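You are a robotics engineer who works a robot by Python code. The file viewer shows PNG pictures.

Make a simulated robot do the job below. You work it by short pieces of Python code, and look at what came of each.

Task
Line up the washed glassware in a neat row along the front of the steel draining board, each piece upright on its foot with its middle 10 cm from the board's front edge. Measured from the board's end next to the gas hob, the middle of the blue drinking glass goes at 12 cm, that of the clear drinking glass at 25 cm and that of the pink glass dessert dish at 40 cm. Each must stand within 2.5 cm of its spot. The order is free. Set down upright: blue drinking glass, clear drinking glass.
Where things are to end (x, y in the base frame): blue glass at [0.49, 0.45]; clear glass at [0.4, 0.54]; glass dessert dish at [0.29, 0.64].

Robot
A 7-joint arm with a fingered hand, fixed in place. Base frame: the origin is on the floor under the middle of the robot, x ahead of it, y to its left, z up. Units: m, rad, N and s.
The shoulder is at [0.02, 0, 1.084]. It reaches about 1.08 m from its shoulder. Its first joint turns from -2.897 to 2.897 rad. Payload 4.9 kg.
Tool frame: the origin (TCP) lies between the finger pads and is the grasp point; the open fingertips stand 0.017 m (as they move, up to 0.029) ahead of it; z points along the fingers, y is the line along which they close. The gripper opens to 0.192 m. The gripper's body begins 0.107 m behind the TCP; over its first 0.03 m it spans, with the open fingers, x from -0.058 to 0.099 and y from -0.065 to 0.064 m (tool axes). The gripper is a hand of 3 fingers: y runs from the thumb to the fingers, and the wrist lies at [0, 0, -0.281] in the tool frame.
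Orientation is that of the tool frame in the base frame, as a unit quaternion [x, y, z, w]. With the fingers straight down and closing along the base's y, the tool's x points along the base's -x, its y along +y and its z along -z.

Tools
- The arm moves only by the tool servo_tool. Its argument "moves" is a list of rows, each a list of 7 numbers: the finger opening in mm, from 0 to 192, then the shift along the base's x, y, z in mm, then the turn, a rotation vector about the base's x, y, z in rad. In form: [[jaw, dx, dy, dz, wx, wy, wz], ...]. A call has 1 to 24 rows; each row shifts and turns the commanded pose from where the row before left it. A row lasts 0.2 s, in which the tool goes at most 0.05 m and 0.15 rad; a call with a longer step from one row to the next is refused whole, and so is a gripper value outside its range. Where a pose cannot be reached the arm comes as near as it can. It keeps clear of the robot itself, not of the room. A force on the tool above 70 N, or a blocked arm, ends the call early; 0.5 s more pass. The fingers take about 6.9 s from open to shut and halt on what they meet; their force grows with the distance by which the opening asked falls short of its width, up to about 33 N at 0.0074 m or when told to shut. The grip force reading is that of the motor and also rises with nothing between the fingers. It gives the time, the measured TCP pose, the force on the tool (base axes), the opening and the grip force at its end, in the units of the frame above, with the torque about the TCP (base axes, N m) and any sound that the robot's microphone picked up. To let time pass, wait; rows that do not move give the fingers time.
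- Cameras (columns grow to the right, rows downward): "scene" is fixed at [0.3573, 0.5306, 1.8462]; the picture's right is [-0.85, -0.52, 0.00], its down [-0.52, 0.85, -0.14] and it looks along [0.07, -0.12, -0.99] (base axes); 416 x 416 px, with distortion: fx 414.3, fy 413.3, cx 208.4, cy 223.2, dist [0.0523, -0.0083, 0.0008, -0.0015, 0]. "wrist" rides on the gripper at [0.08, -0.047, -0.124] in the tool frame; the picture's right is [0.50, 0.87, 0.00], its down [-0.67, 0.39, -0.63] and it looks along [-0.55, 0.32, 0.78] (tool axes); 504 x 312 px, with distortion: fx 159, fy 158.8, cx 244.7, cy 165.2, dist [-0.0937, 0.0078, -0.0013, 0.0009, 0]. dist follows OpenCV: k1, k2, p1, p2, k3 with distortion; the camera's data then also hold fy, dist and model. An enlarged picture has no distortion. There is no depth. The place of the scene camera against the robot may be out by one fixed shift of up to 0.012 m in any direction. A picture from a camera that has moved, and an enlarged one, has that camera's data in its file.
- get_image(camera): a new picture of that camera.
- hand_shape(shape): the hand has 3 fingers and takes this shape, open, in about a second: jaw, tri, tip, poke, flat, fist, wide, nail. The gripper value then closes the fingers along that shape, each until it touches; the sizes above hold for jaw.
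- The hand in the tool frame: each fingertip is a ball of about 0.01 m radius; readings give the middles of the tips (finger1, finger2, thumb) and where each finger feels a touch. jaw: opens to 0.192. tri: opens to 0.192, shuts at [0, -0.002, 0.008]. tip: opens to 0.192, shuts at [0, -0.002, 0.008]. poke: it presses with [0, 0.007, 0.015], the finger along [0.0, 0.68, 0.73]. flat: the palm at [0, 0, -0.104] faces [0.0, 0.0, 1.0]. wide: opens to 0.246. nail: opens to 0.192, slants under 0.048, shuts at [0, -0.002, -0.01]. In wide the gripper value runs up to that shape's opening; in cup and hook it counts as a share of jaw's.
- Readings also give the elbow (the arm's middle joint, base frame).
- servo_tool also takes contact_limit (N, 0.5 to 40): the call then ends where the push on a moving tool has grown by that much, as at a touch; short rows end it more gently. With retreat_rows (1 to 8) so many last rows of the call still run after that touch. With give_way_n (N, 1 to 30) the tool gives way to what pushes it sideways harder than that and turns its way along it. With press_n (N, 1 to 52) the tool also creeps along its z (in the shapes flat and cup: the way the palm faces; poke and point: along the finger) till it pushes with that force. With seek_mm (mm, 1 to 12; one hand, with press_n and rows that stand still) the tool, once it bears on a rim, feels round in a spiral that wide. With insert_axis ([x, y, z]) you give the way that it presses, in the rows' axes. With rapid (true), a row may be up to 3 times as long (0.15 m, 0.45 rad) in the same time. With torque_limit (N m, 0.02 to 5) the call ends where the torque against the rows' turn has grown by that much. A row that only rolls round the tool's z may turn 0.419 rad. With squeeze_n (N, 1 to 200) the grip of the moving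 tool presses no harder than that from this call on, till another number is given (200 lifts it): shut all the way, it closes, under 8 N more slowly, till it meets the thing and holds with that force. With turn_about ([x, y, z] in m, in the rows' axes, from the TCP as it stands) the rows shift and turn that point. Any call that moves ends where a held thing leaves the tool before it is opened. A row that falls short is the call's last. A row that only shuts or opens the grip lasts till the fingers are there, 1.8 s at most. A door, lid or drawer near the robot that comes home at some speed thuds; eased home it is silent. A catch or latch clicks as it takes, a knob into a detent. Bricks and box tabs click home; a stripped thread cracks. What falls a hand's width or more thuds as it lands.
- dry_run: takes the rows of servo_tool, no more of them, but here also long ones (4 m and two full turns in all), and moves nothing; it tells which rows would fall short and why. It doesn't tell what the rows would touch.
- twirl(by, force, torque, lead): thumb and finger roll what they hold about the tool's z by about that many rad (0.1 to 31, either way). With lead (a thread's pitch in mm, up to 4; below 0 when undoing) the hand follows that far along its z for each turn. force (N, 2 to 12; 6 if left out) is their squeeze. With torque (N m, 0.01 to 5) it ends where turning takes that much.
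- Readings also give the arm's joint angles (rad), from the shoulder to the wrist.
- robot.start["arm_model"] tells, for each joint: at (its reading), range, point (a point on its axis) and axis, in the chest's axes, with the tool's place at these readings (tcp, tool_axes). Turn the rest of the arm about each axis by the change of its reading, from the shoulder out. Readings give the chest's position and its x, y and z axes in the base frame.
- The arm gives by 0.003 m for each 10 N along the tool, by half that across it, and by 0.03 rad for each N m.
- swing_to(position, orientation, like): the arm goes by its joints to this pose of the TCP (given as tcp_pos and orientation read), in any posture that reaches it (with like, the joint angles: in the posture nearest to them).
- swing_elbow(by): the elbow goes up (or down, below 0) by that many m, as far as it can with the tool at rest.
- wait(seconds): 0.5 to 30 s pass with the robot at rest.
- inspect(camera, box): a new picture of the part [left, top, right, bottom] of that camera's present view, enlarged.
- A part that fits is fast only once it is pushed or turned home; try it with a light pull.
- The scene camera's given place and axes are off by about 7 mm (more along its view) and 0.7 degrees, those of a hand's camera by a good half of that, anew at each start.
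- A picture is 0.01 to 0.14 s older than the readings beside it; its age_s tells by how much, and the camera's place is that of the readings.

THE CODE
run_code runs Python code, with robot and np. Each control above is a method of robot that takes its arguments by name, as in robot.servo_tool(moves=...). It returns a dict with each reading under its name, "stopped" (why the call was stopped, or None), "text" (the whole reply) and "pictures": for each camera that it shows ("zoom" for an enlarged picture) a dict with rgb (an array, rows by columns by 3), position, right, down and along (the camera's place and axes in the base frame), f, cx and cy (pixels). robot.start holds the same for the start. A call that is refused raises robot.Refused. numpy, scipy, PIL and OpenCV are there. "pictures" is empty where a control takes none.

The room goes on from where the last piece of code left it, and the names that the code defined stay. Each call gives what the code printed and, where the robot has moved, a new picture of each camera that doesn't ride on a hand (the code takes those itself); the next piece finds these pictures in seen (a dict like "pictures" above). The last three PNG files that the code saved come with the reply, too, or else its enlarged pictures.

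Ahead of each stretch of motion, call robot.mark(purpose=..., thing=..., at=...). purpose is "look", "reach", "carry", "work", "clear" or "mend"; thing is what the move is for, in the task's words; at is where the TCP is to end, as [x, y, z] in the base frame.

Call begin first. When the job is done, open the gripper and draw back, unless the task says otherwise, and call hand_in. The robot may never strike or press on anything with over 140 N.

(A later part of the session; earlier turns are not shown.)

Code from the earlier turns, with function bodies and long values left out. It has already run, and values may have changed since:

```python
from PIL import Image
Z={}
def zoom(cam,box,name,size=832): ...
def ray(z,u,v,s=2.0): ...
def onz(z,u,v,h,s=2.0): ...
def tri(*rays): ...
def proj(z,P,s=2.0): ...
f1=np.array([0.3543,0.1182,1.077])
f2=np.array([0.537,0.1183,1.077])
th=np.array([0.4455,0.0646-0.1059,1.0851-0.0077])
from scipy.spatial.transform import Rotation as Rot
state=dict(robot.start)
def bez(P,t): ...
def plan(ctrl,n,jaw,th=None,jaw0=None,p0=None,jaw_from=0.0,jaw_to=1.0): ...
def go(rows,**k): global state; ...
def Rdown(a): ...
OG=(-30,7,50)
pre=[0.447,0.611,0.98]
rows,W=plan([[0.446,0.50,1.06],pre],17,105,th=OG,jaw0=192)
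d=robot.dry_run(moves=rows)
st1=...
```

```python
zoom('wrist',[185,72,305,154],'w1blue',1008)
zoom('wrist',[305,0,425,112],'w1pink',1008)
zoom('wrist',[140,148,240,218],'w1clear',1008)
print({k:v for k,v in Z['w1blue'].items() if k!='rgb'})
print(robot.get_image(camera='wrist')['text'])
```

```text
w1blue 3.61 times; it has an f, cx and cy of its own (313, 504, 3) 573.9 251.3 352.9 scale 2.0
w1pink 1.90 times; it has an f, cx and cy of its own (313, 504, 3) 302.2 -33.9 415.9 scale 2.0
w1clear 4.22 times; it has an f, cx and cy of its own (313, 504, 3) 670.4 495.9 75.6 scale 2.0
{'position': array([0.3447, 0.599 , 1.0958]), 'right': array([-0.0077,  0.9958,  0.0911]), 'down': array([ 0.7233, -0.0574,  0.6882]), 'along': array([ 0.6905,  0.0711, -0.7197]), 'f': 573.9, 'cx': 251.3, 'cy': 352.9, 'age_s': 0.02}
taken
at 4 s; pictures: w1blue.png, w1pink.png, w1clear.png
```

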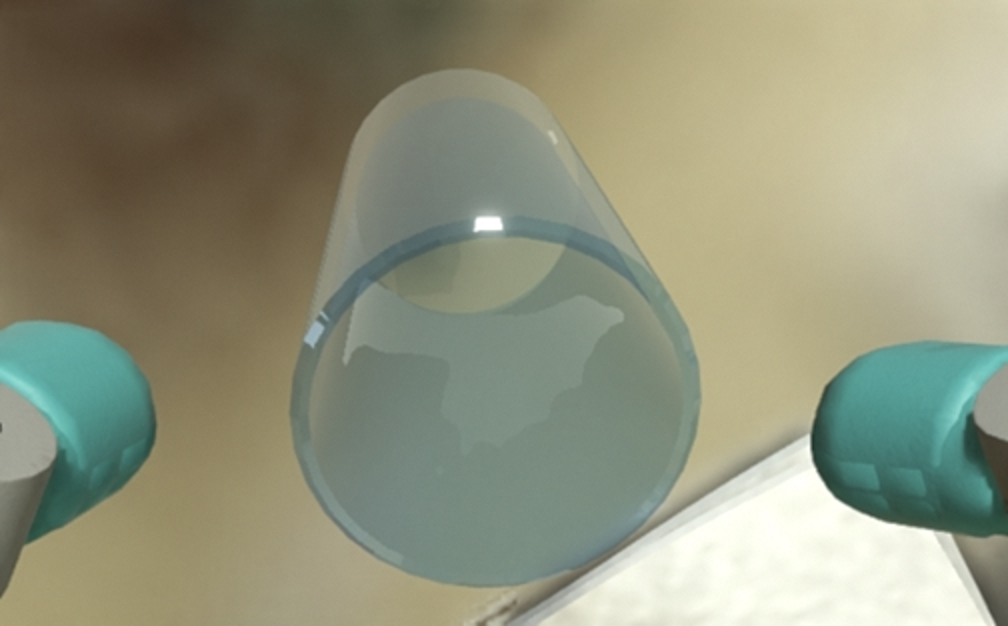

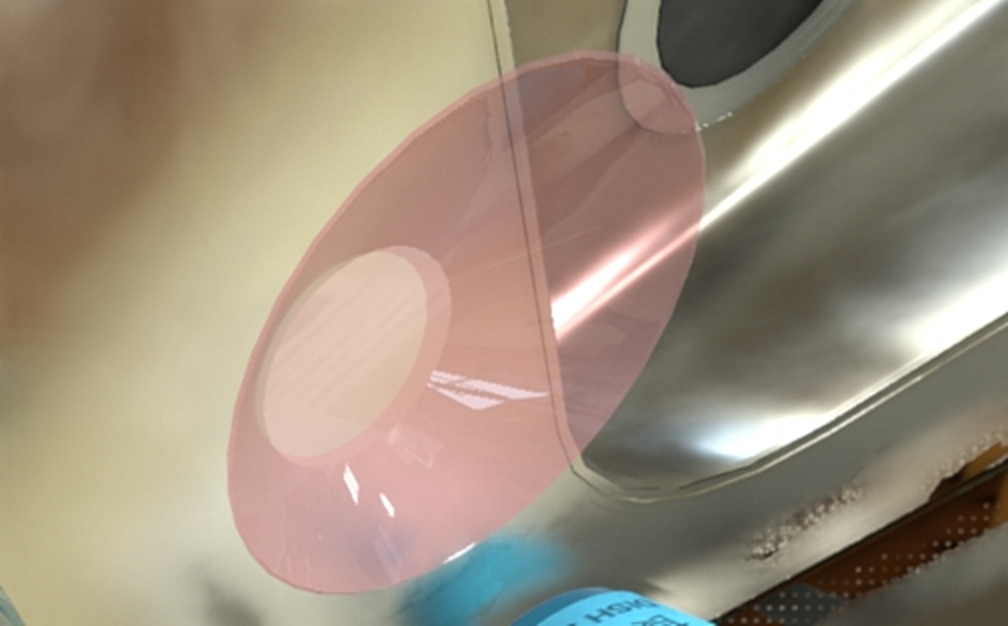

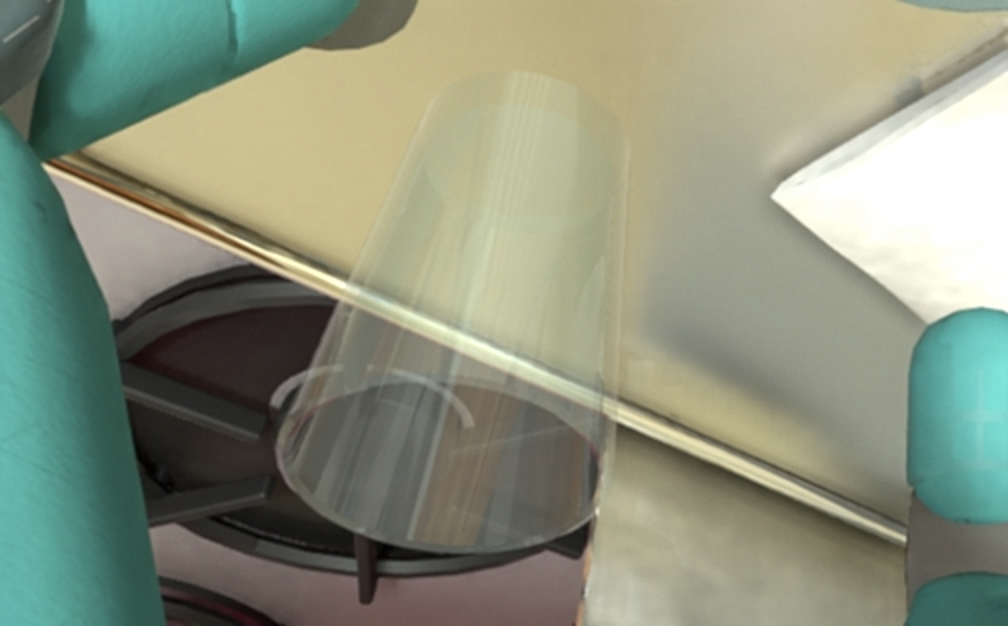

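```python
zoom('wrist',[60,110,120,155],'w1corner',1008)
zoom('wrist',[205,125,335,212],'w1cloth',1008)
zoom('scene',[8,225,118,335],'scloth')
```

```text
w1corner 5.69 times; it has an f, cx and cy of its own (313, 504, 3) 905.2 1261.4 373.6 scale 2.0
w1cloth 3.46 times; it has an f, cx and cy of its own (313, 504, 3) 549.5 159.2 143.7 scale 2.0
scloth 3.80 times; it has an f, cx and cy of its own (416, 416, 3) 1573.2 753.4 -6.6 scale 2.0
at 4 s; pictures: w1corner.png, w1cloth.png, scloth.png
```

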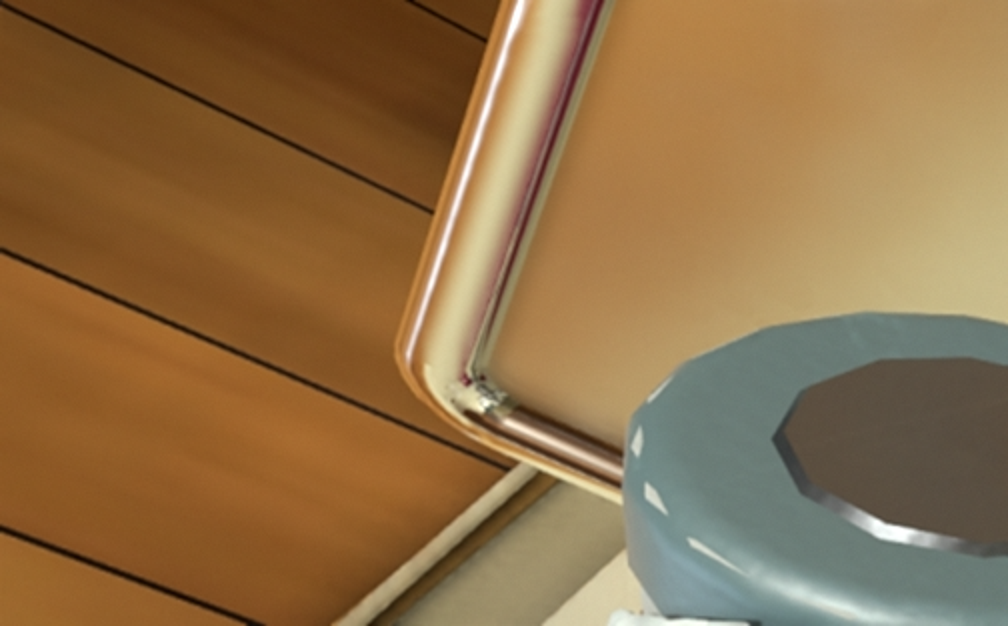

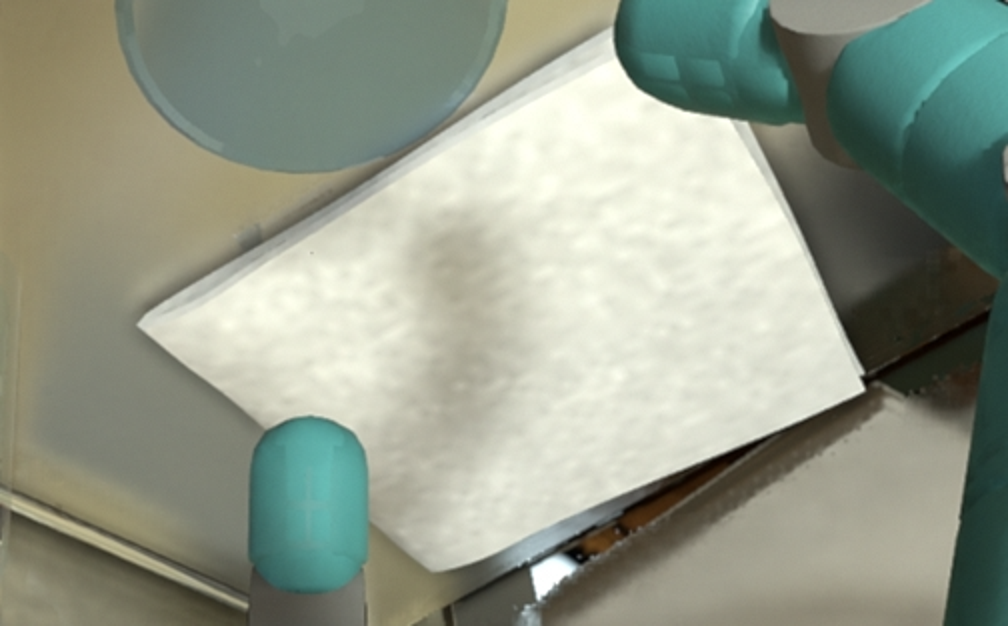

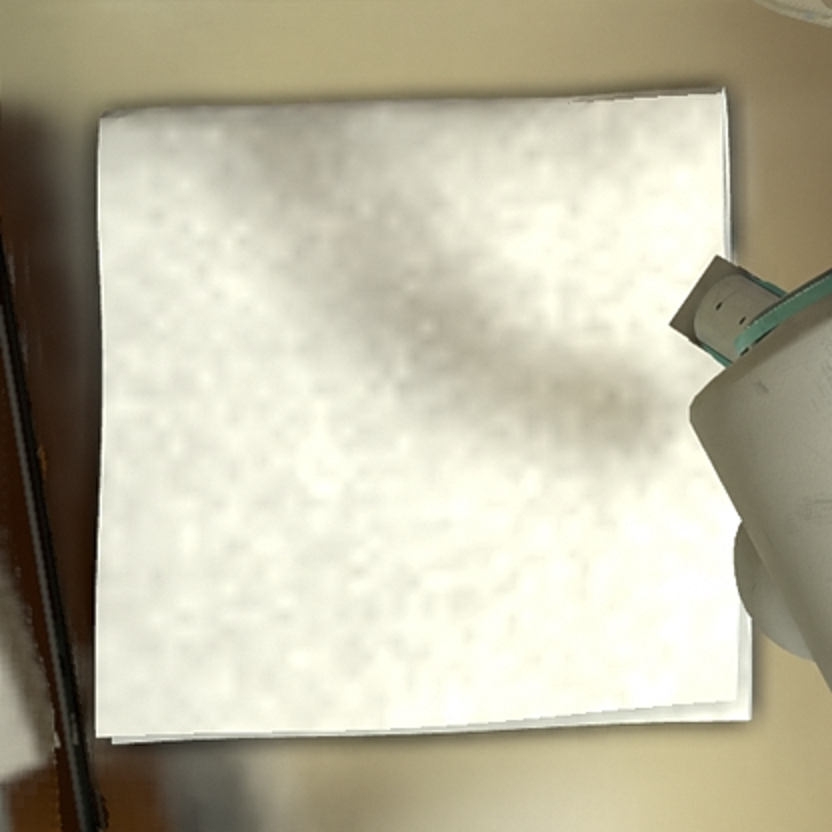

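```python
from scipy.optimize import least_squares
def circ(c,r,n=8,ry=None): return [(c[0]+r*np.cos(a),c[1]+(ry or r)*np.sin(a)) for a in np.linspace(0,2*np.pi,n,endpoint=False)]
def is_scene(z): return z['position'][2]>1.7
def corr(z,P):
    c=P['sc'] if is_scene(z) else P['wc']
    M=np.stack([z['right'],z['down'],z['along']],1)
    M2=M@Rot.from_rotvec(c[3:]).as_matrix()
    y=dict(z); y['position']=np.array(z['position'])+M@c[:3]; y['right'],y['down'],y['along']=M2.T
    return y
C=[('blue','blue','rim',[(223,417),(592,417),(408,231),(405,604)]),
 ('blue','blue','base',[(607,400),(595,349),(594,462)]),
 ('clear','clear','rim',[(207,390),(566,383),(388,210),(385,563)]),
 ('clear','clear','base',[(613,465),(484,592),(577,554)]),
 ('pink','pink','rim',[(116,430),(713,415),(425,118),(410,739)]),
 ('pink','pink','base',[(587,375),(453,238),(320,378),(453,512)]),
 ('w1blue','blue','rim',[(291,412),(701,390),(490,214),(497,587),(340,525),(650,520),(345,280),(650,273)]),
 ('w1blue','blue','base',[(462,68),(400,86),(530,92),(362,123)]),
 ('w1clear','clear','rim',[(276,447),(470,553),(355,531),(560,538),(430,381),(300,497)]),
 ('w1clear','clear','base',[(520,71),(445,90),(600,99)]),
 ('w1pink','pink','rim',[(227,470),(330,594),(590,51),(705,180),(420,130),(306,250),(580,455),(665,325),(450,562),(262,572),(680,87)]),
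 ('wpink','pink','rim',[(644,275),(325,447),(232,405),(500,398),(590,338)]),
 ('wpink','pink','base',[(340,206),(280,222),(235,255)]),
 ('wclear','clear','base',[(405,86),(330,108),(304,145)]),
]
PT={'cl1':[('scloth',724,90),('w1cloth',138,324),('wclear',467,235)],
    'cl2':[('scloth',96,737),('w1cloth',865,391)],
    'cl3':[('scloth',101,119),('w1cloth',433,571),('wclear',335,519)],
    'cor':[('scorner',398,397),('w1corner',484,388),('wcorner',280,136)]}
KN=[('t1',398,505,f1,0.002),('t2',392,385,f2,0.002),('wf',812,138,f1,0.002),('wf',480,460,f2,0.002),('wf',148,130,th,0.002)]
R1=Rot.from_quat(st1['orientation']); T1=R1.apply(st1['fingertips'])+st1['tcp_pos']
KN+=[('w1',692,212,T1[0],0.002),('w1',476,460,T1[1],0.002),('w1',247,203,T1[2],0.002)]
P0={'sc':np.zeros(6),'wc':np.zeros(6),'h':np.array([0.81]),
 'blue':np.array([0.45,0.616,0.1,0.035,0.027]),'clear':np.array([0.603,0.5,0.1,0.035,0.027]),'pink':np.array([0.382,0.78,0.055,0.065,0.031]),
 'cl1':np.array([0.62,0.57,0.82]),'cl2':np.array([0.7,0.85,0.82]),'cl3':np.array([0.8,0.68,0.82]),'cor':np.array([0.51,0.3,0.81])}
EXTRA=[]
def unpack(x):
    P={};i=0
    for k,v in P0.items(): P[k]=x[i:i+len(v)]; i+=len(v)
    return P
ang=np.linspace(0,2*np.pi,181)
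def res(x):
    P=unpack(x); r=[]
    r+=list(P['sc']/np.array([.008,.008,.012,.008,.008,.008])); r+=list(P['wc']/np.array([.003,.003,.004,.005,.005,.005]))
    for im,ob,kind,pts in C:
        z=corr(Z[im],P); o=P[ob]; hh=P['h'][0]+(o[2] if kind=='rim' else 0); rad=o[3] if kind=='rim' else o[4]
        q=proj(z,np.stack([o[0]+rad*np.cos(ang),o[1]+rad*np.sin(ang),hh+0*ang],1))
        sig=max(2.0,z['f']*2*(0.0005 if is_scene(z) else 0.002))
        for p in pts:
            m=(q[1:]+q[:-1])/2; i=np.argmin(np.linalg.norm(m-p,axis=1)); t=q[i+1]-q[i]; t/=np.linalg.norm(t); e=np.array(p)-q[i]
            r.append((t[0]*e[1]-t[1]*e[0])/sig)
    for k,obs in PT.items():
        for im,u,v in obs:
            z=corr(Z[im],P); sig=max(3.0,z['f']*2*(0.001 if is_scene(z) else 0.003))
            r+=list((proj(z,P[k])[0]-[u,v])/sig)
    for im,u,v,X,s in KN:
        z=corr(Z[im],P); sig=s*2*z['f']/((X-z['position'])@z['along'])
        r+=list((proj(z,X)[0]-[u,v])/sig)
    for f in EXTRA: r+=list(f(P))
    return np.array(r)
def solve():
    s=least_squares(res,np.concatenate(list(P0.values())),x_scale=0.01,loss='soft_l1',diff_step=None)
    P=unpack(s.x); S=unpack(np.sqrt(np.diag(np.linalg.inv(s.jac.T@s.jac))))
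    for k in P: print(k,P[k],'+-',S[k])
    print('rms',np.sqrt(np.mean(s.fun**2)),np.abs(s.fun).max())
    return P
P=solve()
```

```text
sc [ 0.0072  0.0047 -0.0012  0.001   0.0089 -0.012 ] +- [0.0037 0.0036 0.0022 0.0038 0.0039 0.0021]
wc [ 0.0019  0.0004  0.0021  0.0001 -0.0009 -0.0098] +- [0.001  0.0011 0.0015 0.0023 0.0014 0.0017]
h [0.8257] +- [0.0018]
blue [0.4439 0.6159 0.0997 0.0339 0.0271] +- [0.0012 0.001  0.0014 0.0002 0.0005]
clear [0.5948 0.5024 0.1006 0.0337 0.0267] +- [0.0012 0.0008 0.0011 0.0003 0.0006]
pink [0.3736 0.7758 0.0544 0.0639 0.03  ] +- [0.0013 0.0014 0.0008 0.0003 0.0003]
cl1 [0.6132 0.5659 0.8303] +- [0.0016 0.0011 0.0022]
cl2 [0.6644 0.8386 0.8349] +- [0.0024 0.0018 0.003 ]
cl3 [0.7779 0.6803 0.8311] +- [0.0023 0.0013 0.0027]
cor [0.5047 0.3078 0.8271] +- [0.0012 0.0012 0.0019]
rms 0.7062840249100178 3.107581206634399
at 4 s; pictures: none, as the robot has not moved
```

```python
g=[0.4437,0.6157,0.904]
robot.mark(purpose='reach',thing='blue drinking glass',at=g)
rows,W=plan([[g[0],g[1],0.96],g],5,105,th=OG)
r=go(rows)
if r['stopped'] is None and np.linalg.norm(r['contact_force'])<4:
    r=go([[0,0,0,0,0,0,0]],squeeze_n=12)
zoom('wrist',[150,80,340,220],'w2',1008)
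st2=dict(state)
```

```text
t: 5.7
tcp_pos: [0.4438, 0.6159, 0.9036]
orientation: [0.257, 0.964, 0.058, 0.025]
contact_force: [-0.1, -0.6, -0.2]
ft_torque: [-0.01, -0.01, 0.0]
grip_width: 0.1043
grasp_force: 0.1
shape: jaw
fingertips: [[0.0534, 0.0317, 0.0065], [-0.0538, 0.0307, 0.0085], [-0.0002, -0.0616, 0.0078]]
joint angles: [-1.066, 0.775, 0.176, 0.963, -0.024, 1.1, 0.028]
elbow: [0.1623, 0.2614, 1.2883]
joints allow a turn about the tool's z of: [2.967, -2.967]
chest position: [0.0006, 0.0009, 1.0826]
chest axes: [[1.0, 0.0004, 0.0], [-0.0004, 1.0, -0.0001], [0.0, 0.0001, 1.0]]
t: 10.1
tcp_pos: [0.4438, 0.6158, 0.9035]
orientation: [0.257, 0.964, 0.058, 0.025]
contact_force: [0.5, -1.2, 0.3]
mean force: [-0.02, 0.15, -0.01]
ft_torque: [-0.01, 0.0, 0.04]
grip_width: 0.0012
grasp_force: 8.8
shape: jaw
fingertips: [[0.0111, 0.007, 0.0077], [-0.0076, 0.0045, 0.0077], [-0.0003, -0.008, 0.008]]
touch: [[0.0051, 0.0037, 0.007], -, -]
joint angles: [-1.066, 0.775, 0.176, 0.963, -0.024, 1.1, 0.028]
elbow: [0.1623, 0.2614, 1.2883]
joints allow a turn about the tool's z of: [2.967, -2.967]
chest position: [0.0007, 0.0009, 1.0826]
chest axes: [[1.0, 0.0004, -0.0001], [-0.0004, 1.0, -0.0001], [0.0001, 0.0001, 1.0]]
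w2 2.10 times; it has an f, cx and cy of its own (313, 504, 3) 333.9 251.7 191.1 scale 2.0
at 10 s; pictures: scene, w2.png
```

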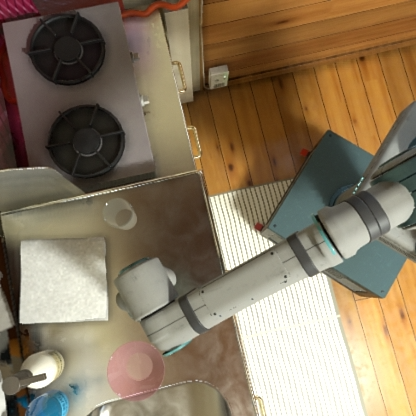

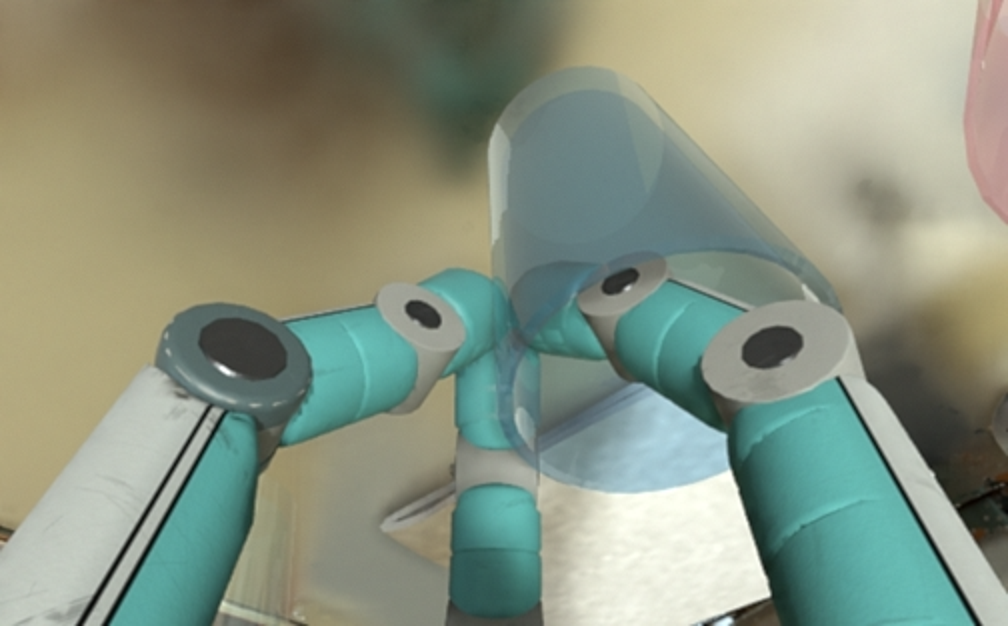

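```python
zoom('wrist',[225,88,325,190],'w2b',1008)
zoom('wrist',[225,130,285,170],'w2c',1008)
w=robot.get_image(camera='wrist')['pictures']['wrist']
Image.fromarray(w['rgb']).resize((1008,624),Image.BICUBIC).save('b.png')
R2=Rot.from_quat(st2['orientation']); print(R2.apply(st2['fingertips'])+st2['tcp_pos'])
```

```text
w2b 2.94 times; it has an f, cx and cy of its own (313, 504, 3) 467.0 158.1 237.5 scale 2.0
w2c 7.73 times; it has an f, cx and cy of its own (313, 504, 3) 1228.7 171.3 274.7 scale 2.0
[[0.4382 0.6281 0.8965]
 [0.4532 0.6166 0.8966]
 [0.4407 0.6096 0.8946]]
at 10 s; pictures: w2b.png, w2c.png, b.png
```

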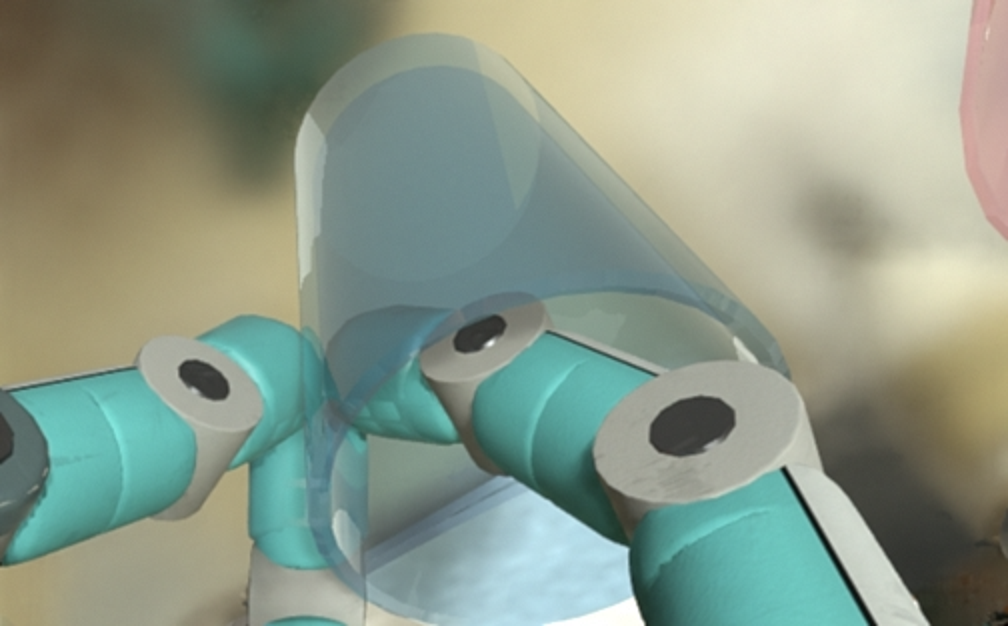

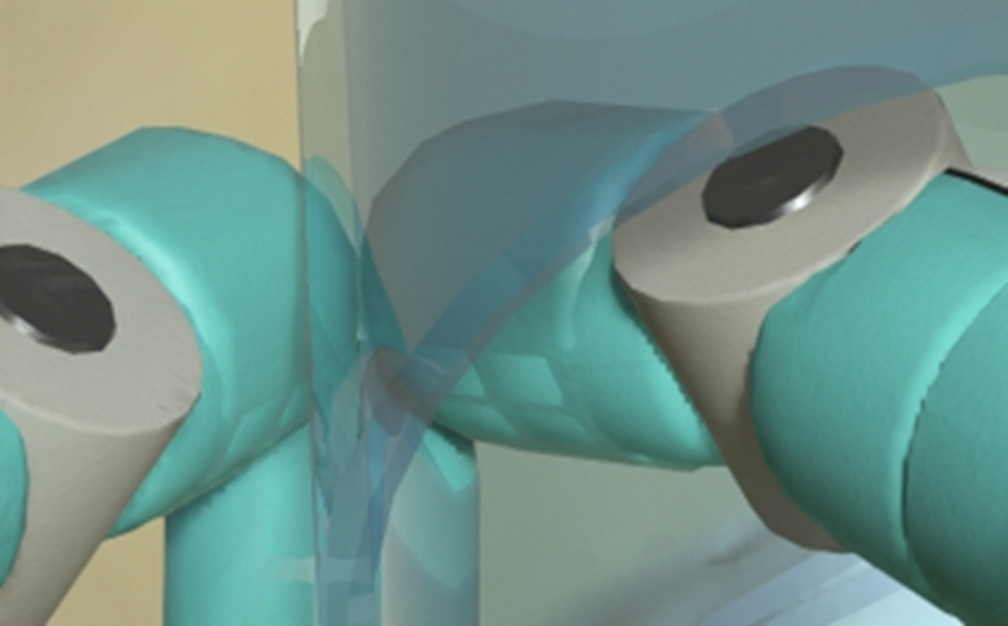

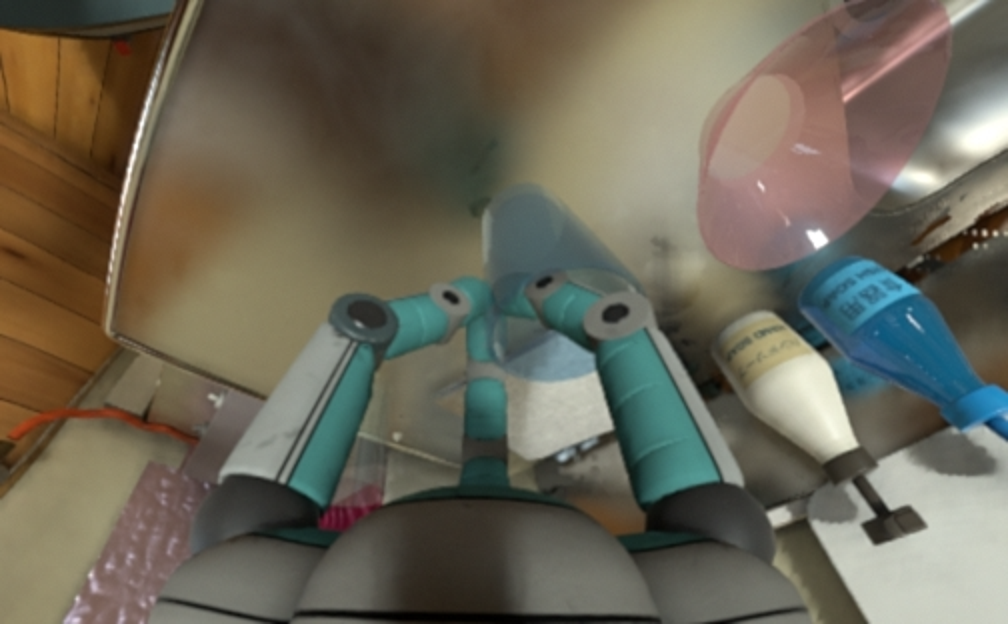

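```python
def edge_res(z,q3,pts):
    q=proj(z,q3); r=[]
    for p in pts:
        m=(q[1:]+q[:-1])/2; i=np.argmin(np.linalg.norm(m-p,axis=1)); t=q[i+1]-q[i]; t/=np.linalg.norm(t); e=np.array(p)-q[i]
        r.append(t[0]*e[1]-t[1]*e[0])
    return r
def fitpose(ob,obs,x0):
    o=P[ob]
    def f(x):
        R=Rot.from_rotvec([x[3],x[4],0]); r=[]
        for im,kind,pts in obs:
            hh,rad=(o[2],o[3]) if kind=='rim' else (0,o[4])
            r+=edge_res(corr(Z[im],P),R.apply(np.stack([rad*np.cos(ang),rad*np.sin(ang),hh+0*ang],1))+x[:3],pts)
        return r
    s=least_squares(f,np.r_[x0,0,0],x_scale=0.01)
    print('base',s.x[:3],'lean deg',np.degrees(s.x[3:]),'rim',s.x[:3]+Rot.from_rotvec([s.x[3],s.x[4],0]).apply([0,0,o[2]]),'rms',np.sqrt(np.mean(s.fun**2)))
    return s.x
x=fitpose('blue',[('w2','rim',[(500,400),(530,465),(620,493),(720,478),(843,315),(810,272),(700,238),(600,262),(530,320)]),
 ('w2b','rim',[(310,510),(345,600),(790,372),(740,302),(600,272),(480,298),(370,375)]),
 ('w2b','base',[(430,33),(370,48),(490,48),(315,100)])],[0.43,0.64,0.826])
zoom('wrist',[340,0,490,145],'w2pink',1008)
zoom('wrist',[35,140,95,185],'w2corner',1008)
```

```text
base [0.4342 0.6454 0.8282] lean deg [-0.74   -0.2905] rim [0.4337 0.6467 0.9279] rms 3.293444241672395
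w2pink 1.53 times; it has an f, cx and cy of its own (313, 504, 3) 242.9 -59.0 344.4 scale 2.0
w2corner 5.12 times; it has an f, cx and cy of its own (313, 504, 3) 814.5 1351.3 169.6 scale 2.0
at 10 s; pictures: w2pink.png, w2corner.png
```

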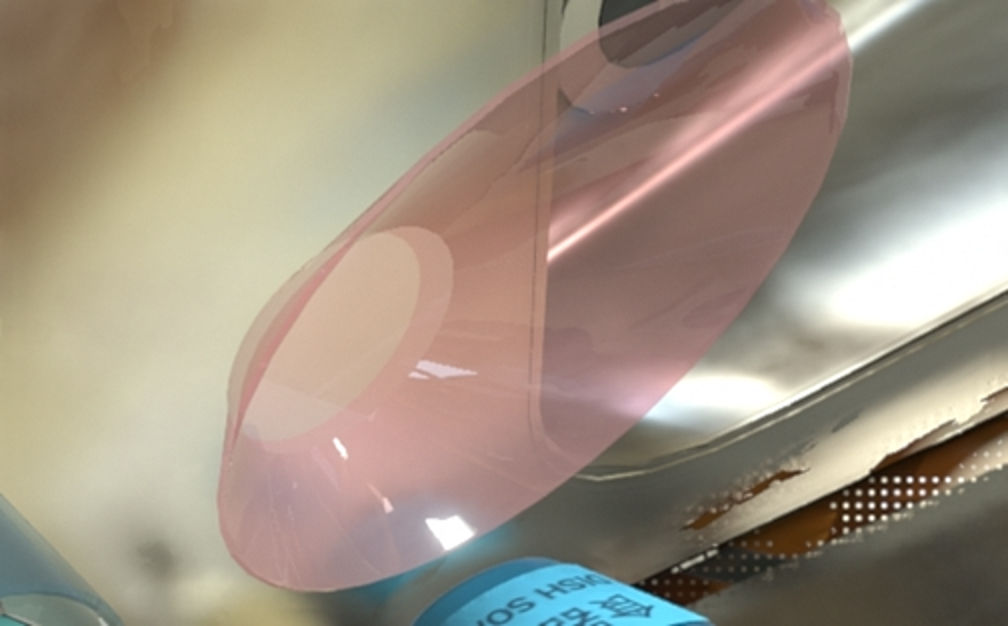

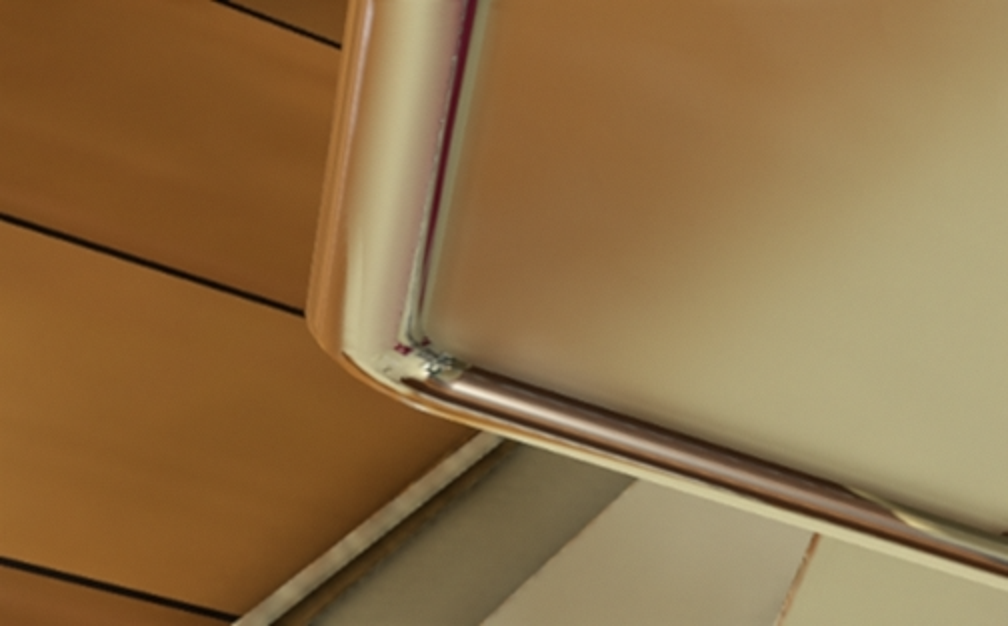

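```python
C+=[('w2pink','pink','rim',[(218,510),(240,566),(320,591),(450,555),(577,474),(700,363),(800,225),(852,70),(550,60),(420,160),(300,295)]),
    ('w2pink','pink','base',[(227,390),(245,335),(285,282)])]
PT['cor'].append(('w2corner',436,358)); PT['cl1'].append(('w2',382,526))
P=solve()
robot.mark(purpose='carry',thing='blue drinking glass',at=[0.4438,0.6158,0.918])
r=go([[0,0,0,4,0,0,0],[0,0,0,6,0,0,0],[0,0,0,4,0,0,0],[0,0,0,0,0,0,0],[0,0,0,0,0,0,0]])
zoom('wrist',[205,85,345,200],'w3',1008)
st3=dict(state)
```

```text
sc [ 0.0066  0.0057  0.0014  0.0019  0.0095 -0.0137] +- [0.0041 0.0036 0.0023 0.0037 0.0042 0.0022]
wc [ 0.0009  0.0007  0.0014 -0.0012  0.0023 -0.0088] +- [0.0011 0.0012 0.0015 0.0022 0.0014 0.0019]
h [0.8298] +- [0.0018]
blue [0.4433 0.6153 0.0974 0.0337 0.0271] +- [0.0012 0.001  0.0013 0.0002 0.0005]
clear [0.5939 0.5026 0.0977 0.0336 0.0274] +- [0.0012 0.0009 0.0013 0.0003 0.0006]
pink [0.373  0.7737 0.0547 0.0633 0.0297] +- [0.0013 0.0013 0.0007 0.0003 0.0003]
cl1 [0.612  0.5662 0.8326] +- [0.0016 0.0011 0.0021]
cl2 [0.6617 0.8367 0.8388] +- [0.0023 0.0018 0.0029]
cl3 [0.7751 0.6797 0.8344] +- [0.0024 0.0014 0.0027]
cor [0.5053 0.3088 0.828 ] +- [0.0013 0.0013 0.0018]
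rms 0.9214622948224404 2.841267819189933
t: 11.2
tcp_pos: [0.4434, 0.6156, 0.917]
orientation: [0.257, 0.964, 0.058, 0.026]
contact_force: [-0.4, -1.2, -2.1]
mean force: [-0.26, -0.04, -1.92]
ft_torque: [-0.03, -0.01, -0.01]
grip_width: 0.0013
grasp_force: 11.8
shape: jaw
fingertips: [[0.0123, 0.0067, 0.0086], [-0.0068, 0.0046, 0.0069], [-0.0002, -0.008, 0.0069]]
touch: [[0.0049, 0.0039, 0.0068], -, -]
joint angles: [-1.068, 0.768, 0.166, 0.956, -0.026, 1.126, 0.028]
elbow: [0.1615, 0.2593, 1.2904]
joints allow a turn about the tool's z of: [2.967, -2.967]
chest position: [0.0007, 0.001, 1.0826]
chest axes: [[1.0, 0.0004, -0.0001], [-0.0004, 1.0, -0.0002], [0.0001, 0.0002, 1.0]]
w3 2.56 times; it has an f, cx and cy of its own (313, 504, 3) 407.6 167.3 219.0 scale 2.0
at 11 s; pictures: scene, w3.png
```

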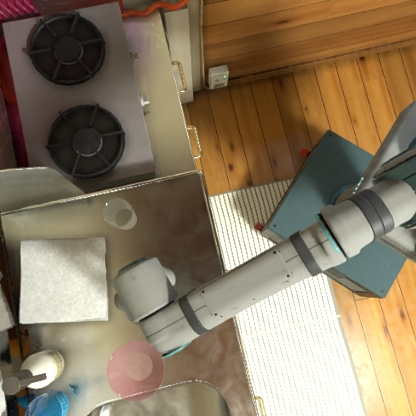

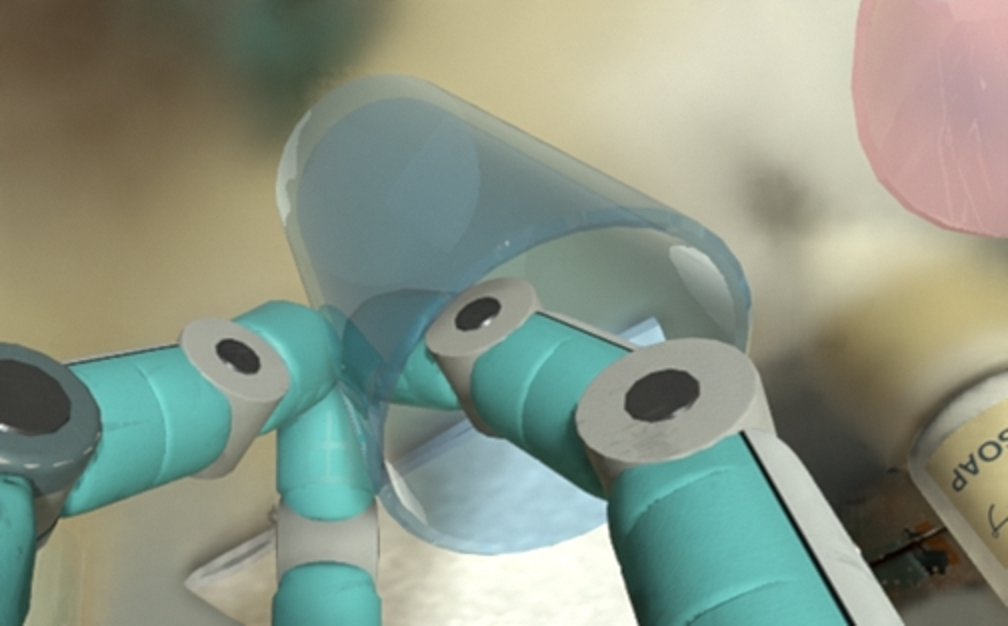

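```python
x3=fitpose('blue',[('w3','rim',[(367,450),(395,518),(495,554),(600,528),(751,305),(722,238),(630,207),(530,232),(450,285),(385,385)]),
 ('w3','base',[(385,74),(335,88),(295,128),(277,180)])],[0.43,0.64,0.836])
R3=Rot.from_quat(st3['orientation']); T=R3.apply(st3['fingertips'])+st3['tcp_pos']
L=Rot.from_rotvec([x3[3],x3[4],0]).inv().apply(T-x3[:3]); print(L,np.linalg.norm(L[:,:2],axis=1))
print(state.keys())
```

```text
base [0.4407 0.6341 0.842 ] lean deg [-10.2467  -5.3645] rim [0.4316 0.6514 0.9374] rms 1.4823872727101577
[[ 0.0023 -0.0176  0.065 ]
 [ 0.0177 -0.0292  0.0633]
 [ 0.0056 -0.0364  0.0614]] [0.0178 0.0341 0.0368]
dict_keys(['stopped', 'text', 't', 'tcp_pos', 'orientation', 'contact_force', 'mean force', 'ft_torque', 'grip_width', 'grasp_force', 'shape', 'fingertips', 'touch', 'joint angles', 'elbow', "joints allow a turn about the tool's z of", 'chest position', 'chest axes', 'pictures'])
at 11 s; pictures: none, as the robot has not moved
```

```python
_Rd=Rdown
def Rdown(a): return a if isinstance(a,Rot) else _Rd(a)
Rc=Rot.from_rotvec([x3[3],x3[4],0]).inv()
b=Rc.apply(x3[:3]-st3['tcp_pos'])
goal=np.array([0.490,0.449,0.828+0.014])-b
Rg=Rot.from_rotvec(Rc.as_rotvec()*1.15)*R3
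print(goal,Rg.as_matrix()[:,2])
p=np.array(state['tcp_pos'])
rows,W=plan([p+[0.003,-0.03,0.03],goal+[-0.015,0.03,0.03],goal],14,0,th=Rg)
d=robot.dry_run(moves=rows); print(d['text'])
if 'every row is in reach' in d['text']:
    robot.mark(purpose='carry',thing='blue drinking glass',at=[float(v) for v in goal-[0,0,0.014]])
    r=go(rows)
    zoom('wrist',[205,85,345,200],'w4',1008)
    st4=dict(state)
    w=robot.get_image(camera='wrist')['pictures']['wrist']
    Image.fromarray(w['rgb']).resize((1008,624),Image.BICUBIC).save('b.png')
```

```text
[0.4996 0.4175 0.9119] [-0.0252  0.2995 -0.9538]
every row is in reach
fingertips at the last pose, as now bent (base frame): [[0.493, 0.431, 0.909], [0.509, 0.419, 0.906], [0.496, 0.412, 0.904]]
t: 14.4
tcp_pos: [0.5019, 0.4172, 0.9122]
orientation: [0.265, 0.953, 0.14, -0.051]
contact_force: [0.2, -1.3, -1.6]
ft_torque: [-0.03, 0.0, 0.02]
grip_width: 0.0013
grasp_force: 11.9
shape: jaw
fingertips: [[0.0123, 0.0067, 0.0086], [-0.0068, 0.0046, 0.0069], [-0.0002, -0.008, 0.0069]]
touch: [[0.0043, 0.0032, 0.0058], -, -]
joint angles: [-0.71, 0.363, 0.321, 1.391, 0.305, 0.908, -0.489]
elbow: [0.1767, 0.1374, 1.3694]
joints allow a turn about the tool's z of: [3.491, -2.443]
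chest position: [0.0007, 0.0009, 1.0826]
chest axes: [[1.0, 0.0004, -0.0001], [-0.0004, 1.0, -0.0001], [0.0001, 0.0001, 1.0]]
w4 2.56 times; it has an f, cx and cy of its own (313, 504, 3) 407.6 167.3 219.0 scale 2.0
at 14 s; pictures: scene, w4.png, b.png
```

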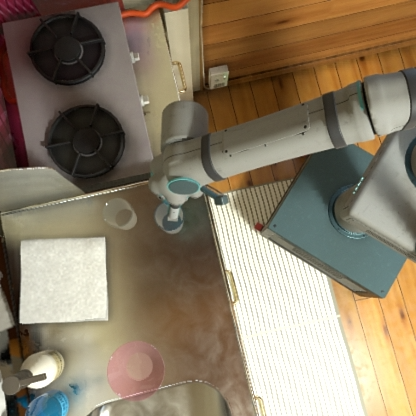

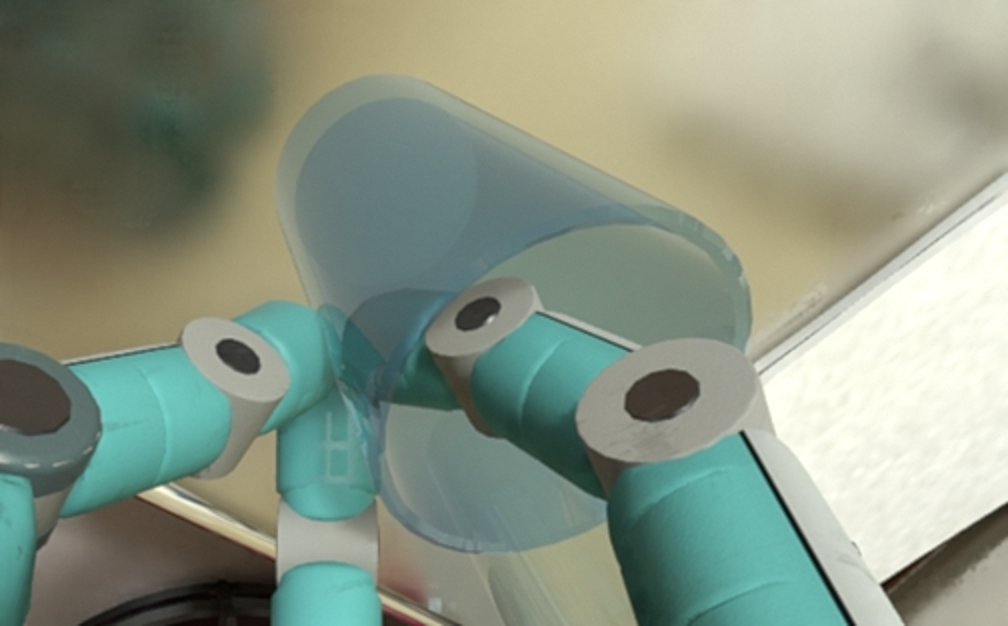

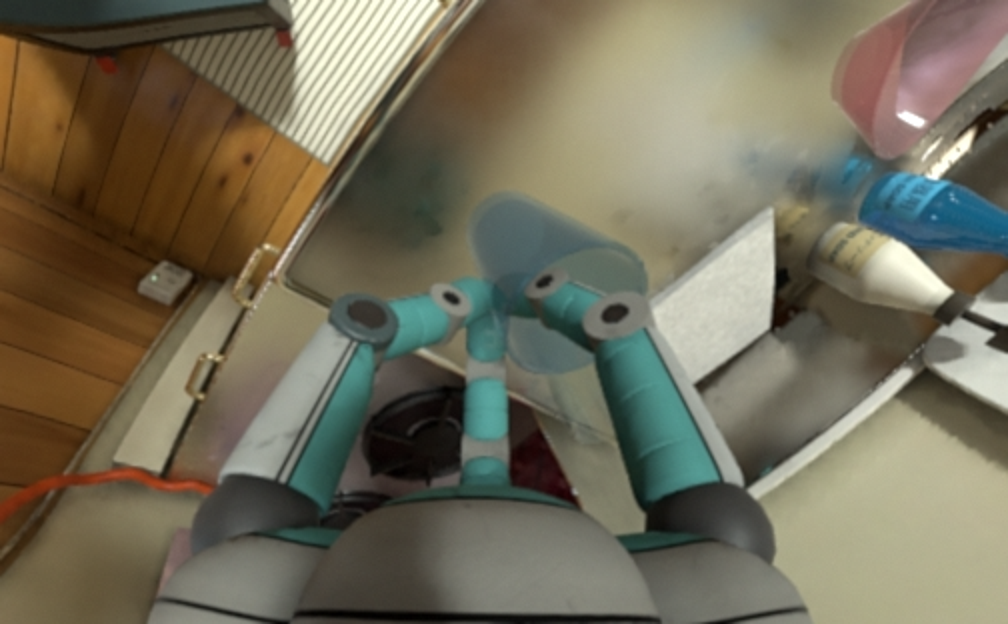

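```python
x4=fitpose('blue',[('w4','rim',[(367,450),(395,516),(495,552),(600,526),(751,305),(722,238),(630,205),(530,230),(450,284),(385,385)]),
 ('w4','base',[(385,74),(335,88),(295,128),(276,180)])],[0.49,0.45,0.84])
rv=-np.array([x4[3],x4[4],0]); 
bb=x4[:3]-state['tcp_pos']; sh=np.array([0.490,0.449,0])-(Rot.from_rotvec(rv).apply(bb)+state['tcp_pos'])
print(sh)
rows=[[0,sh[0]*1000/3,sh[1]*1000/3,-3.5,*(rv/3)] for i in range(3)]+[[0,0,0,-1.5,0,0,0]]*7
r=go([[float(v) for v in q] for q in rows],contact_limit=2.5)
zoom('wrist',[205,85,345,200],'w5',1008)
zoom('scene',[95,150,225,280],'s5')
```

```text
base [0.4915 0.4513 0.8415] lean deg [1.0244 0.5889] rim [0.4925 0.4496 0.9389] rms 1.4604032508128297
[-0.0022 -0.0011 -0.8408]
t: 16.2
tcp_pos: [0.4989, 0.4163, 0.901]
orientation: [0.264, 0.954, 0.136, -0.048]
contact_force: [-0.6, 1.0, -0.7]
ft_torque: [-0.03, -0.01, -0.03]
grip_width: 0.0015
grasp_force: 11.8
shape: jaw
fingertips: [[0.0123, 0.0067, 0.0086], [-0.0068, 0.0046, 0.0069], [-0.0002, -0.008, 0.0069]]
touch: [[0.0055, 0.0033, 0.0062], -, -]
joint angles: [-0.717, 0.365, 0.332, 1.401, 0.297, 0.887, -0.483]
elbow: [0.1797, 0.14, 1.3649]
joints allow a turn about the tool's z of: [3.491, -2.443]
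chest position: [0.0007, 0.0009, 1.0826]
chest axes: [[1.0, 0.0004, -0.0001], [-0.0004, 1.0, -0.0001], [0.0001, 0.0001, 1.0]]
stopped in row 6: the force on the tool changed by as much as was asked; the commanded pose now lies on the row's line, as far along as the tool got
w5 2.56 times; it has an f, cx and cy of its own (313, 504, 3) 407.6 167.3 219.0 scale 2.0
s5 3.19 times; it has an f, cx and cy of its own (416, 416, 3) 1323.5 361.7 234.1 scale 2.0
at 16 s; pictures: scene, w5.png, s5.png
```

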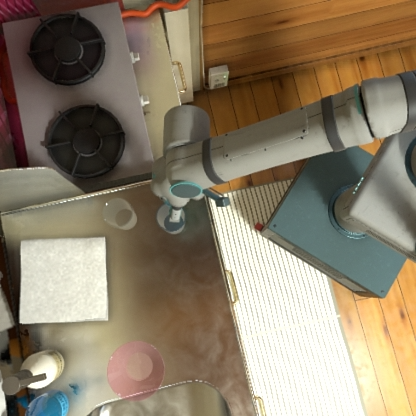

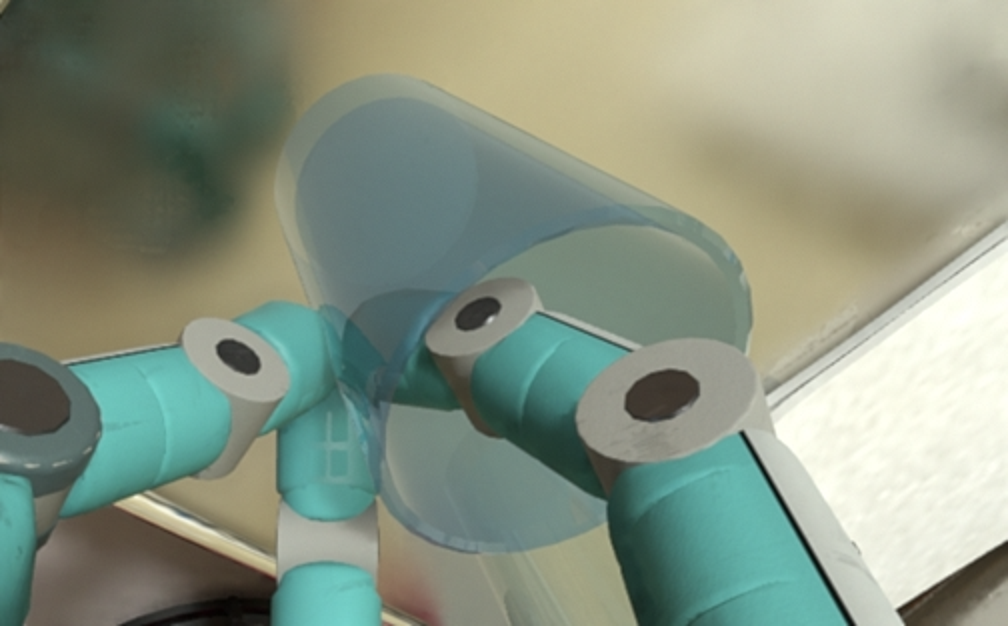

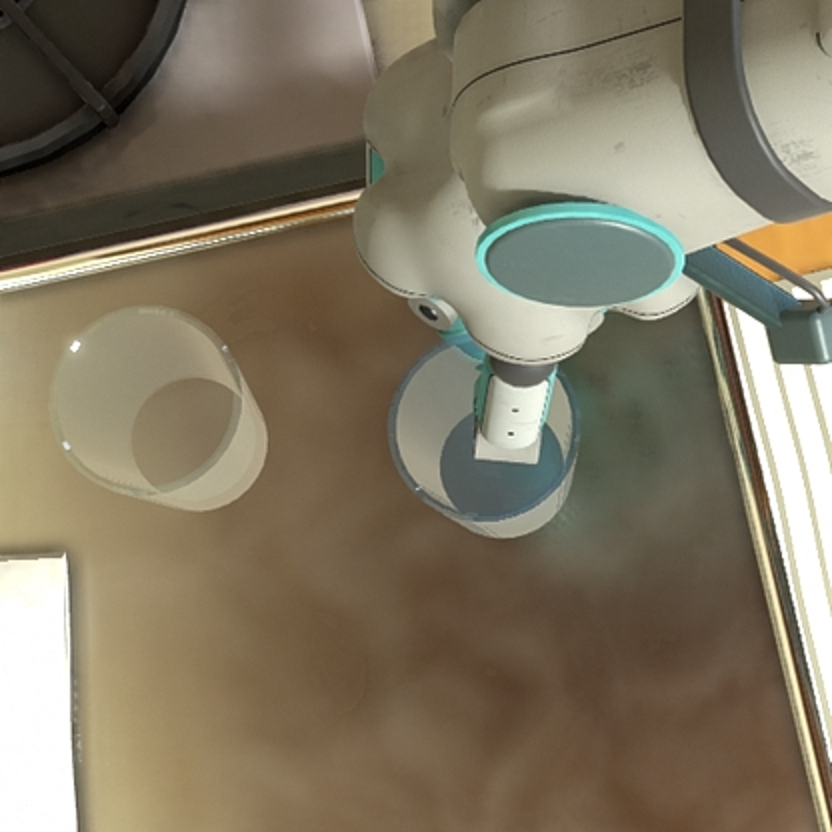

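```python
robot.mark(purpose='clear',thing='blue drinking glass',at=[0.499,0.416,0.97])
r=go([[24,0,0,0,0,0,0]])
zoom('wrist',[205,85,345,200],'w6',1008)
zoom('scene',[135,180,205,250],'s6')
st6=dict(state)
```

```text
t: 17.2
tcp_pos: [0.499, 0.4164, 0.9008]
orientation: [0.264, 0.953, 0.138, -0.048]
contact_force: [0.2, -0.1, 0.7]
mean force: [-0.03, -0.08, -0.21]
ft_torque: [0.0, -0.01, 0.02]
grip_width: 0.0234
grasp_force: 0.0
shape: jaw
fingertips: [[0.0189, 0.0112, 0.0076], [-0.0192, 0.0115, 0.0082], [0.0, -0.0217, 0.0084]]
joint angles: [-0.717, 0.365, 0.333, 1.401, 0.298, 0.885, -0.485]
elbow: [0.1797, 0.14, 1.3649]
joints allow a turn about the tool's z of: [3.491, -2.443]
chest position: [0.0007, 0.0009, 1.0826]
chest axes: [[1.0, 0.0004, -0.0001], [-0.0004, 1.0, -0.0001], [0.0001, 0.0001, 1.0]]
w6 2.56 times; it has an f, cx and cy of its own (313, 504, 3) 407.6 167.3 219.0 scale 2.0
s6 5.93 times; it has an f, cx and cy of its own (416, 416, 3) 2456.2 435.1 256.5 scale 2.0
at 17 s; pictures: scene, w6.png, s6.png
```

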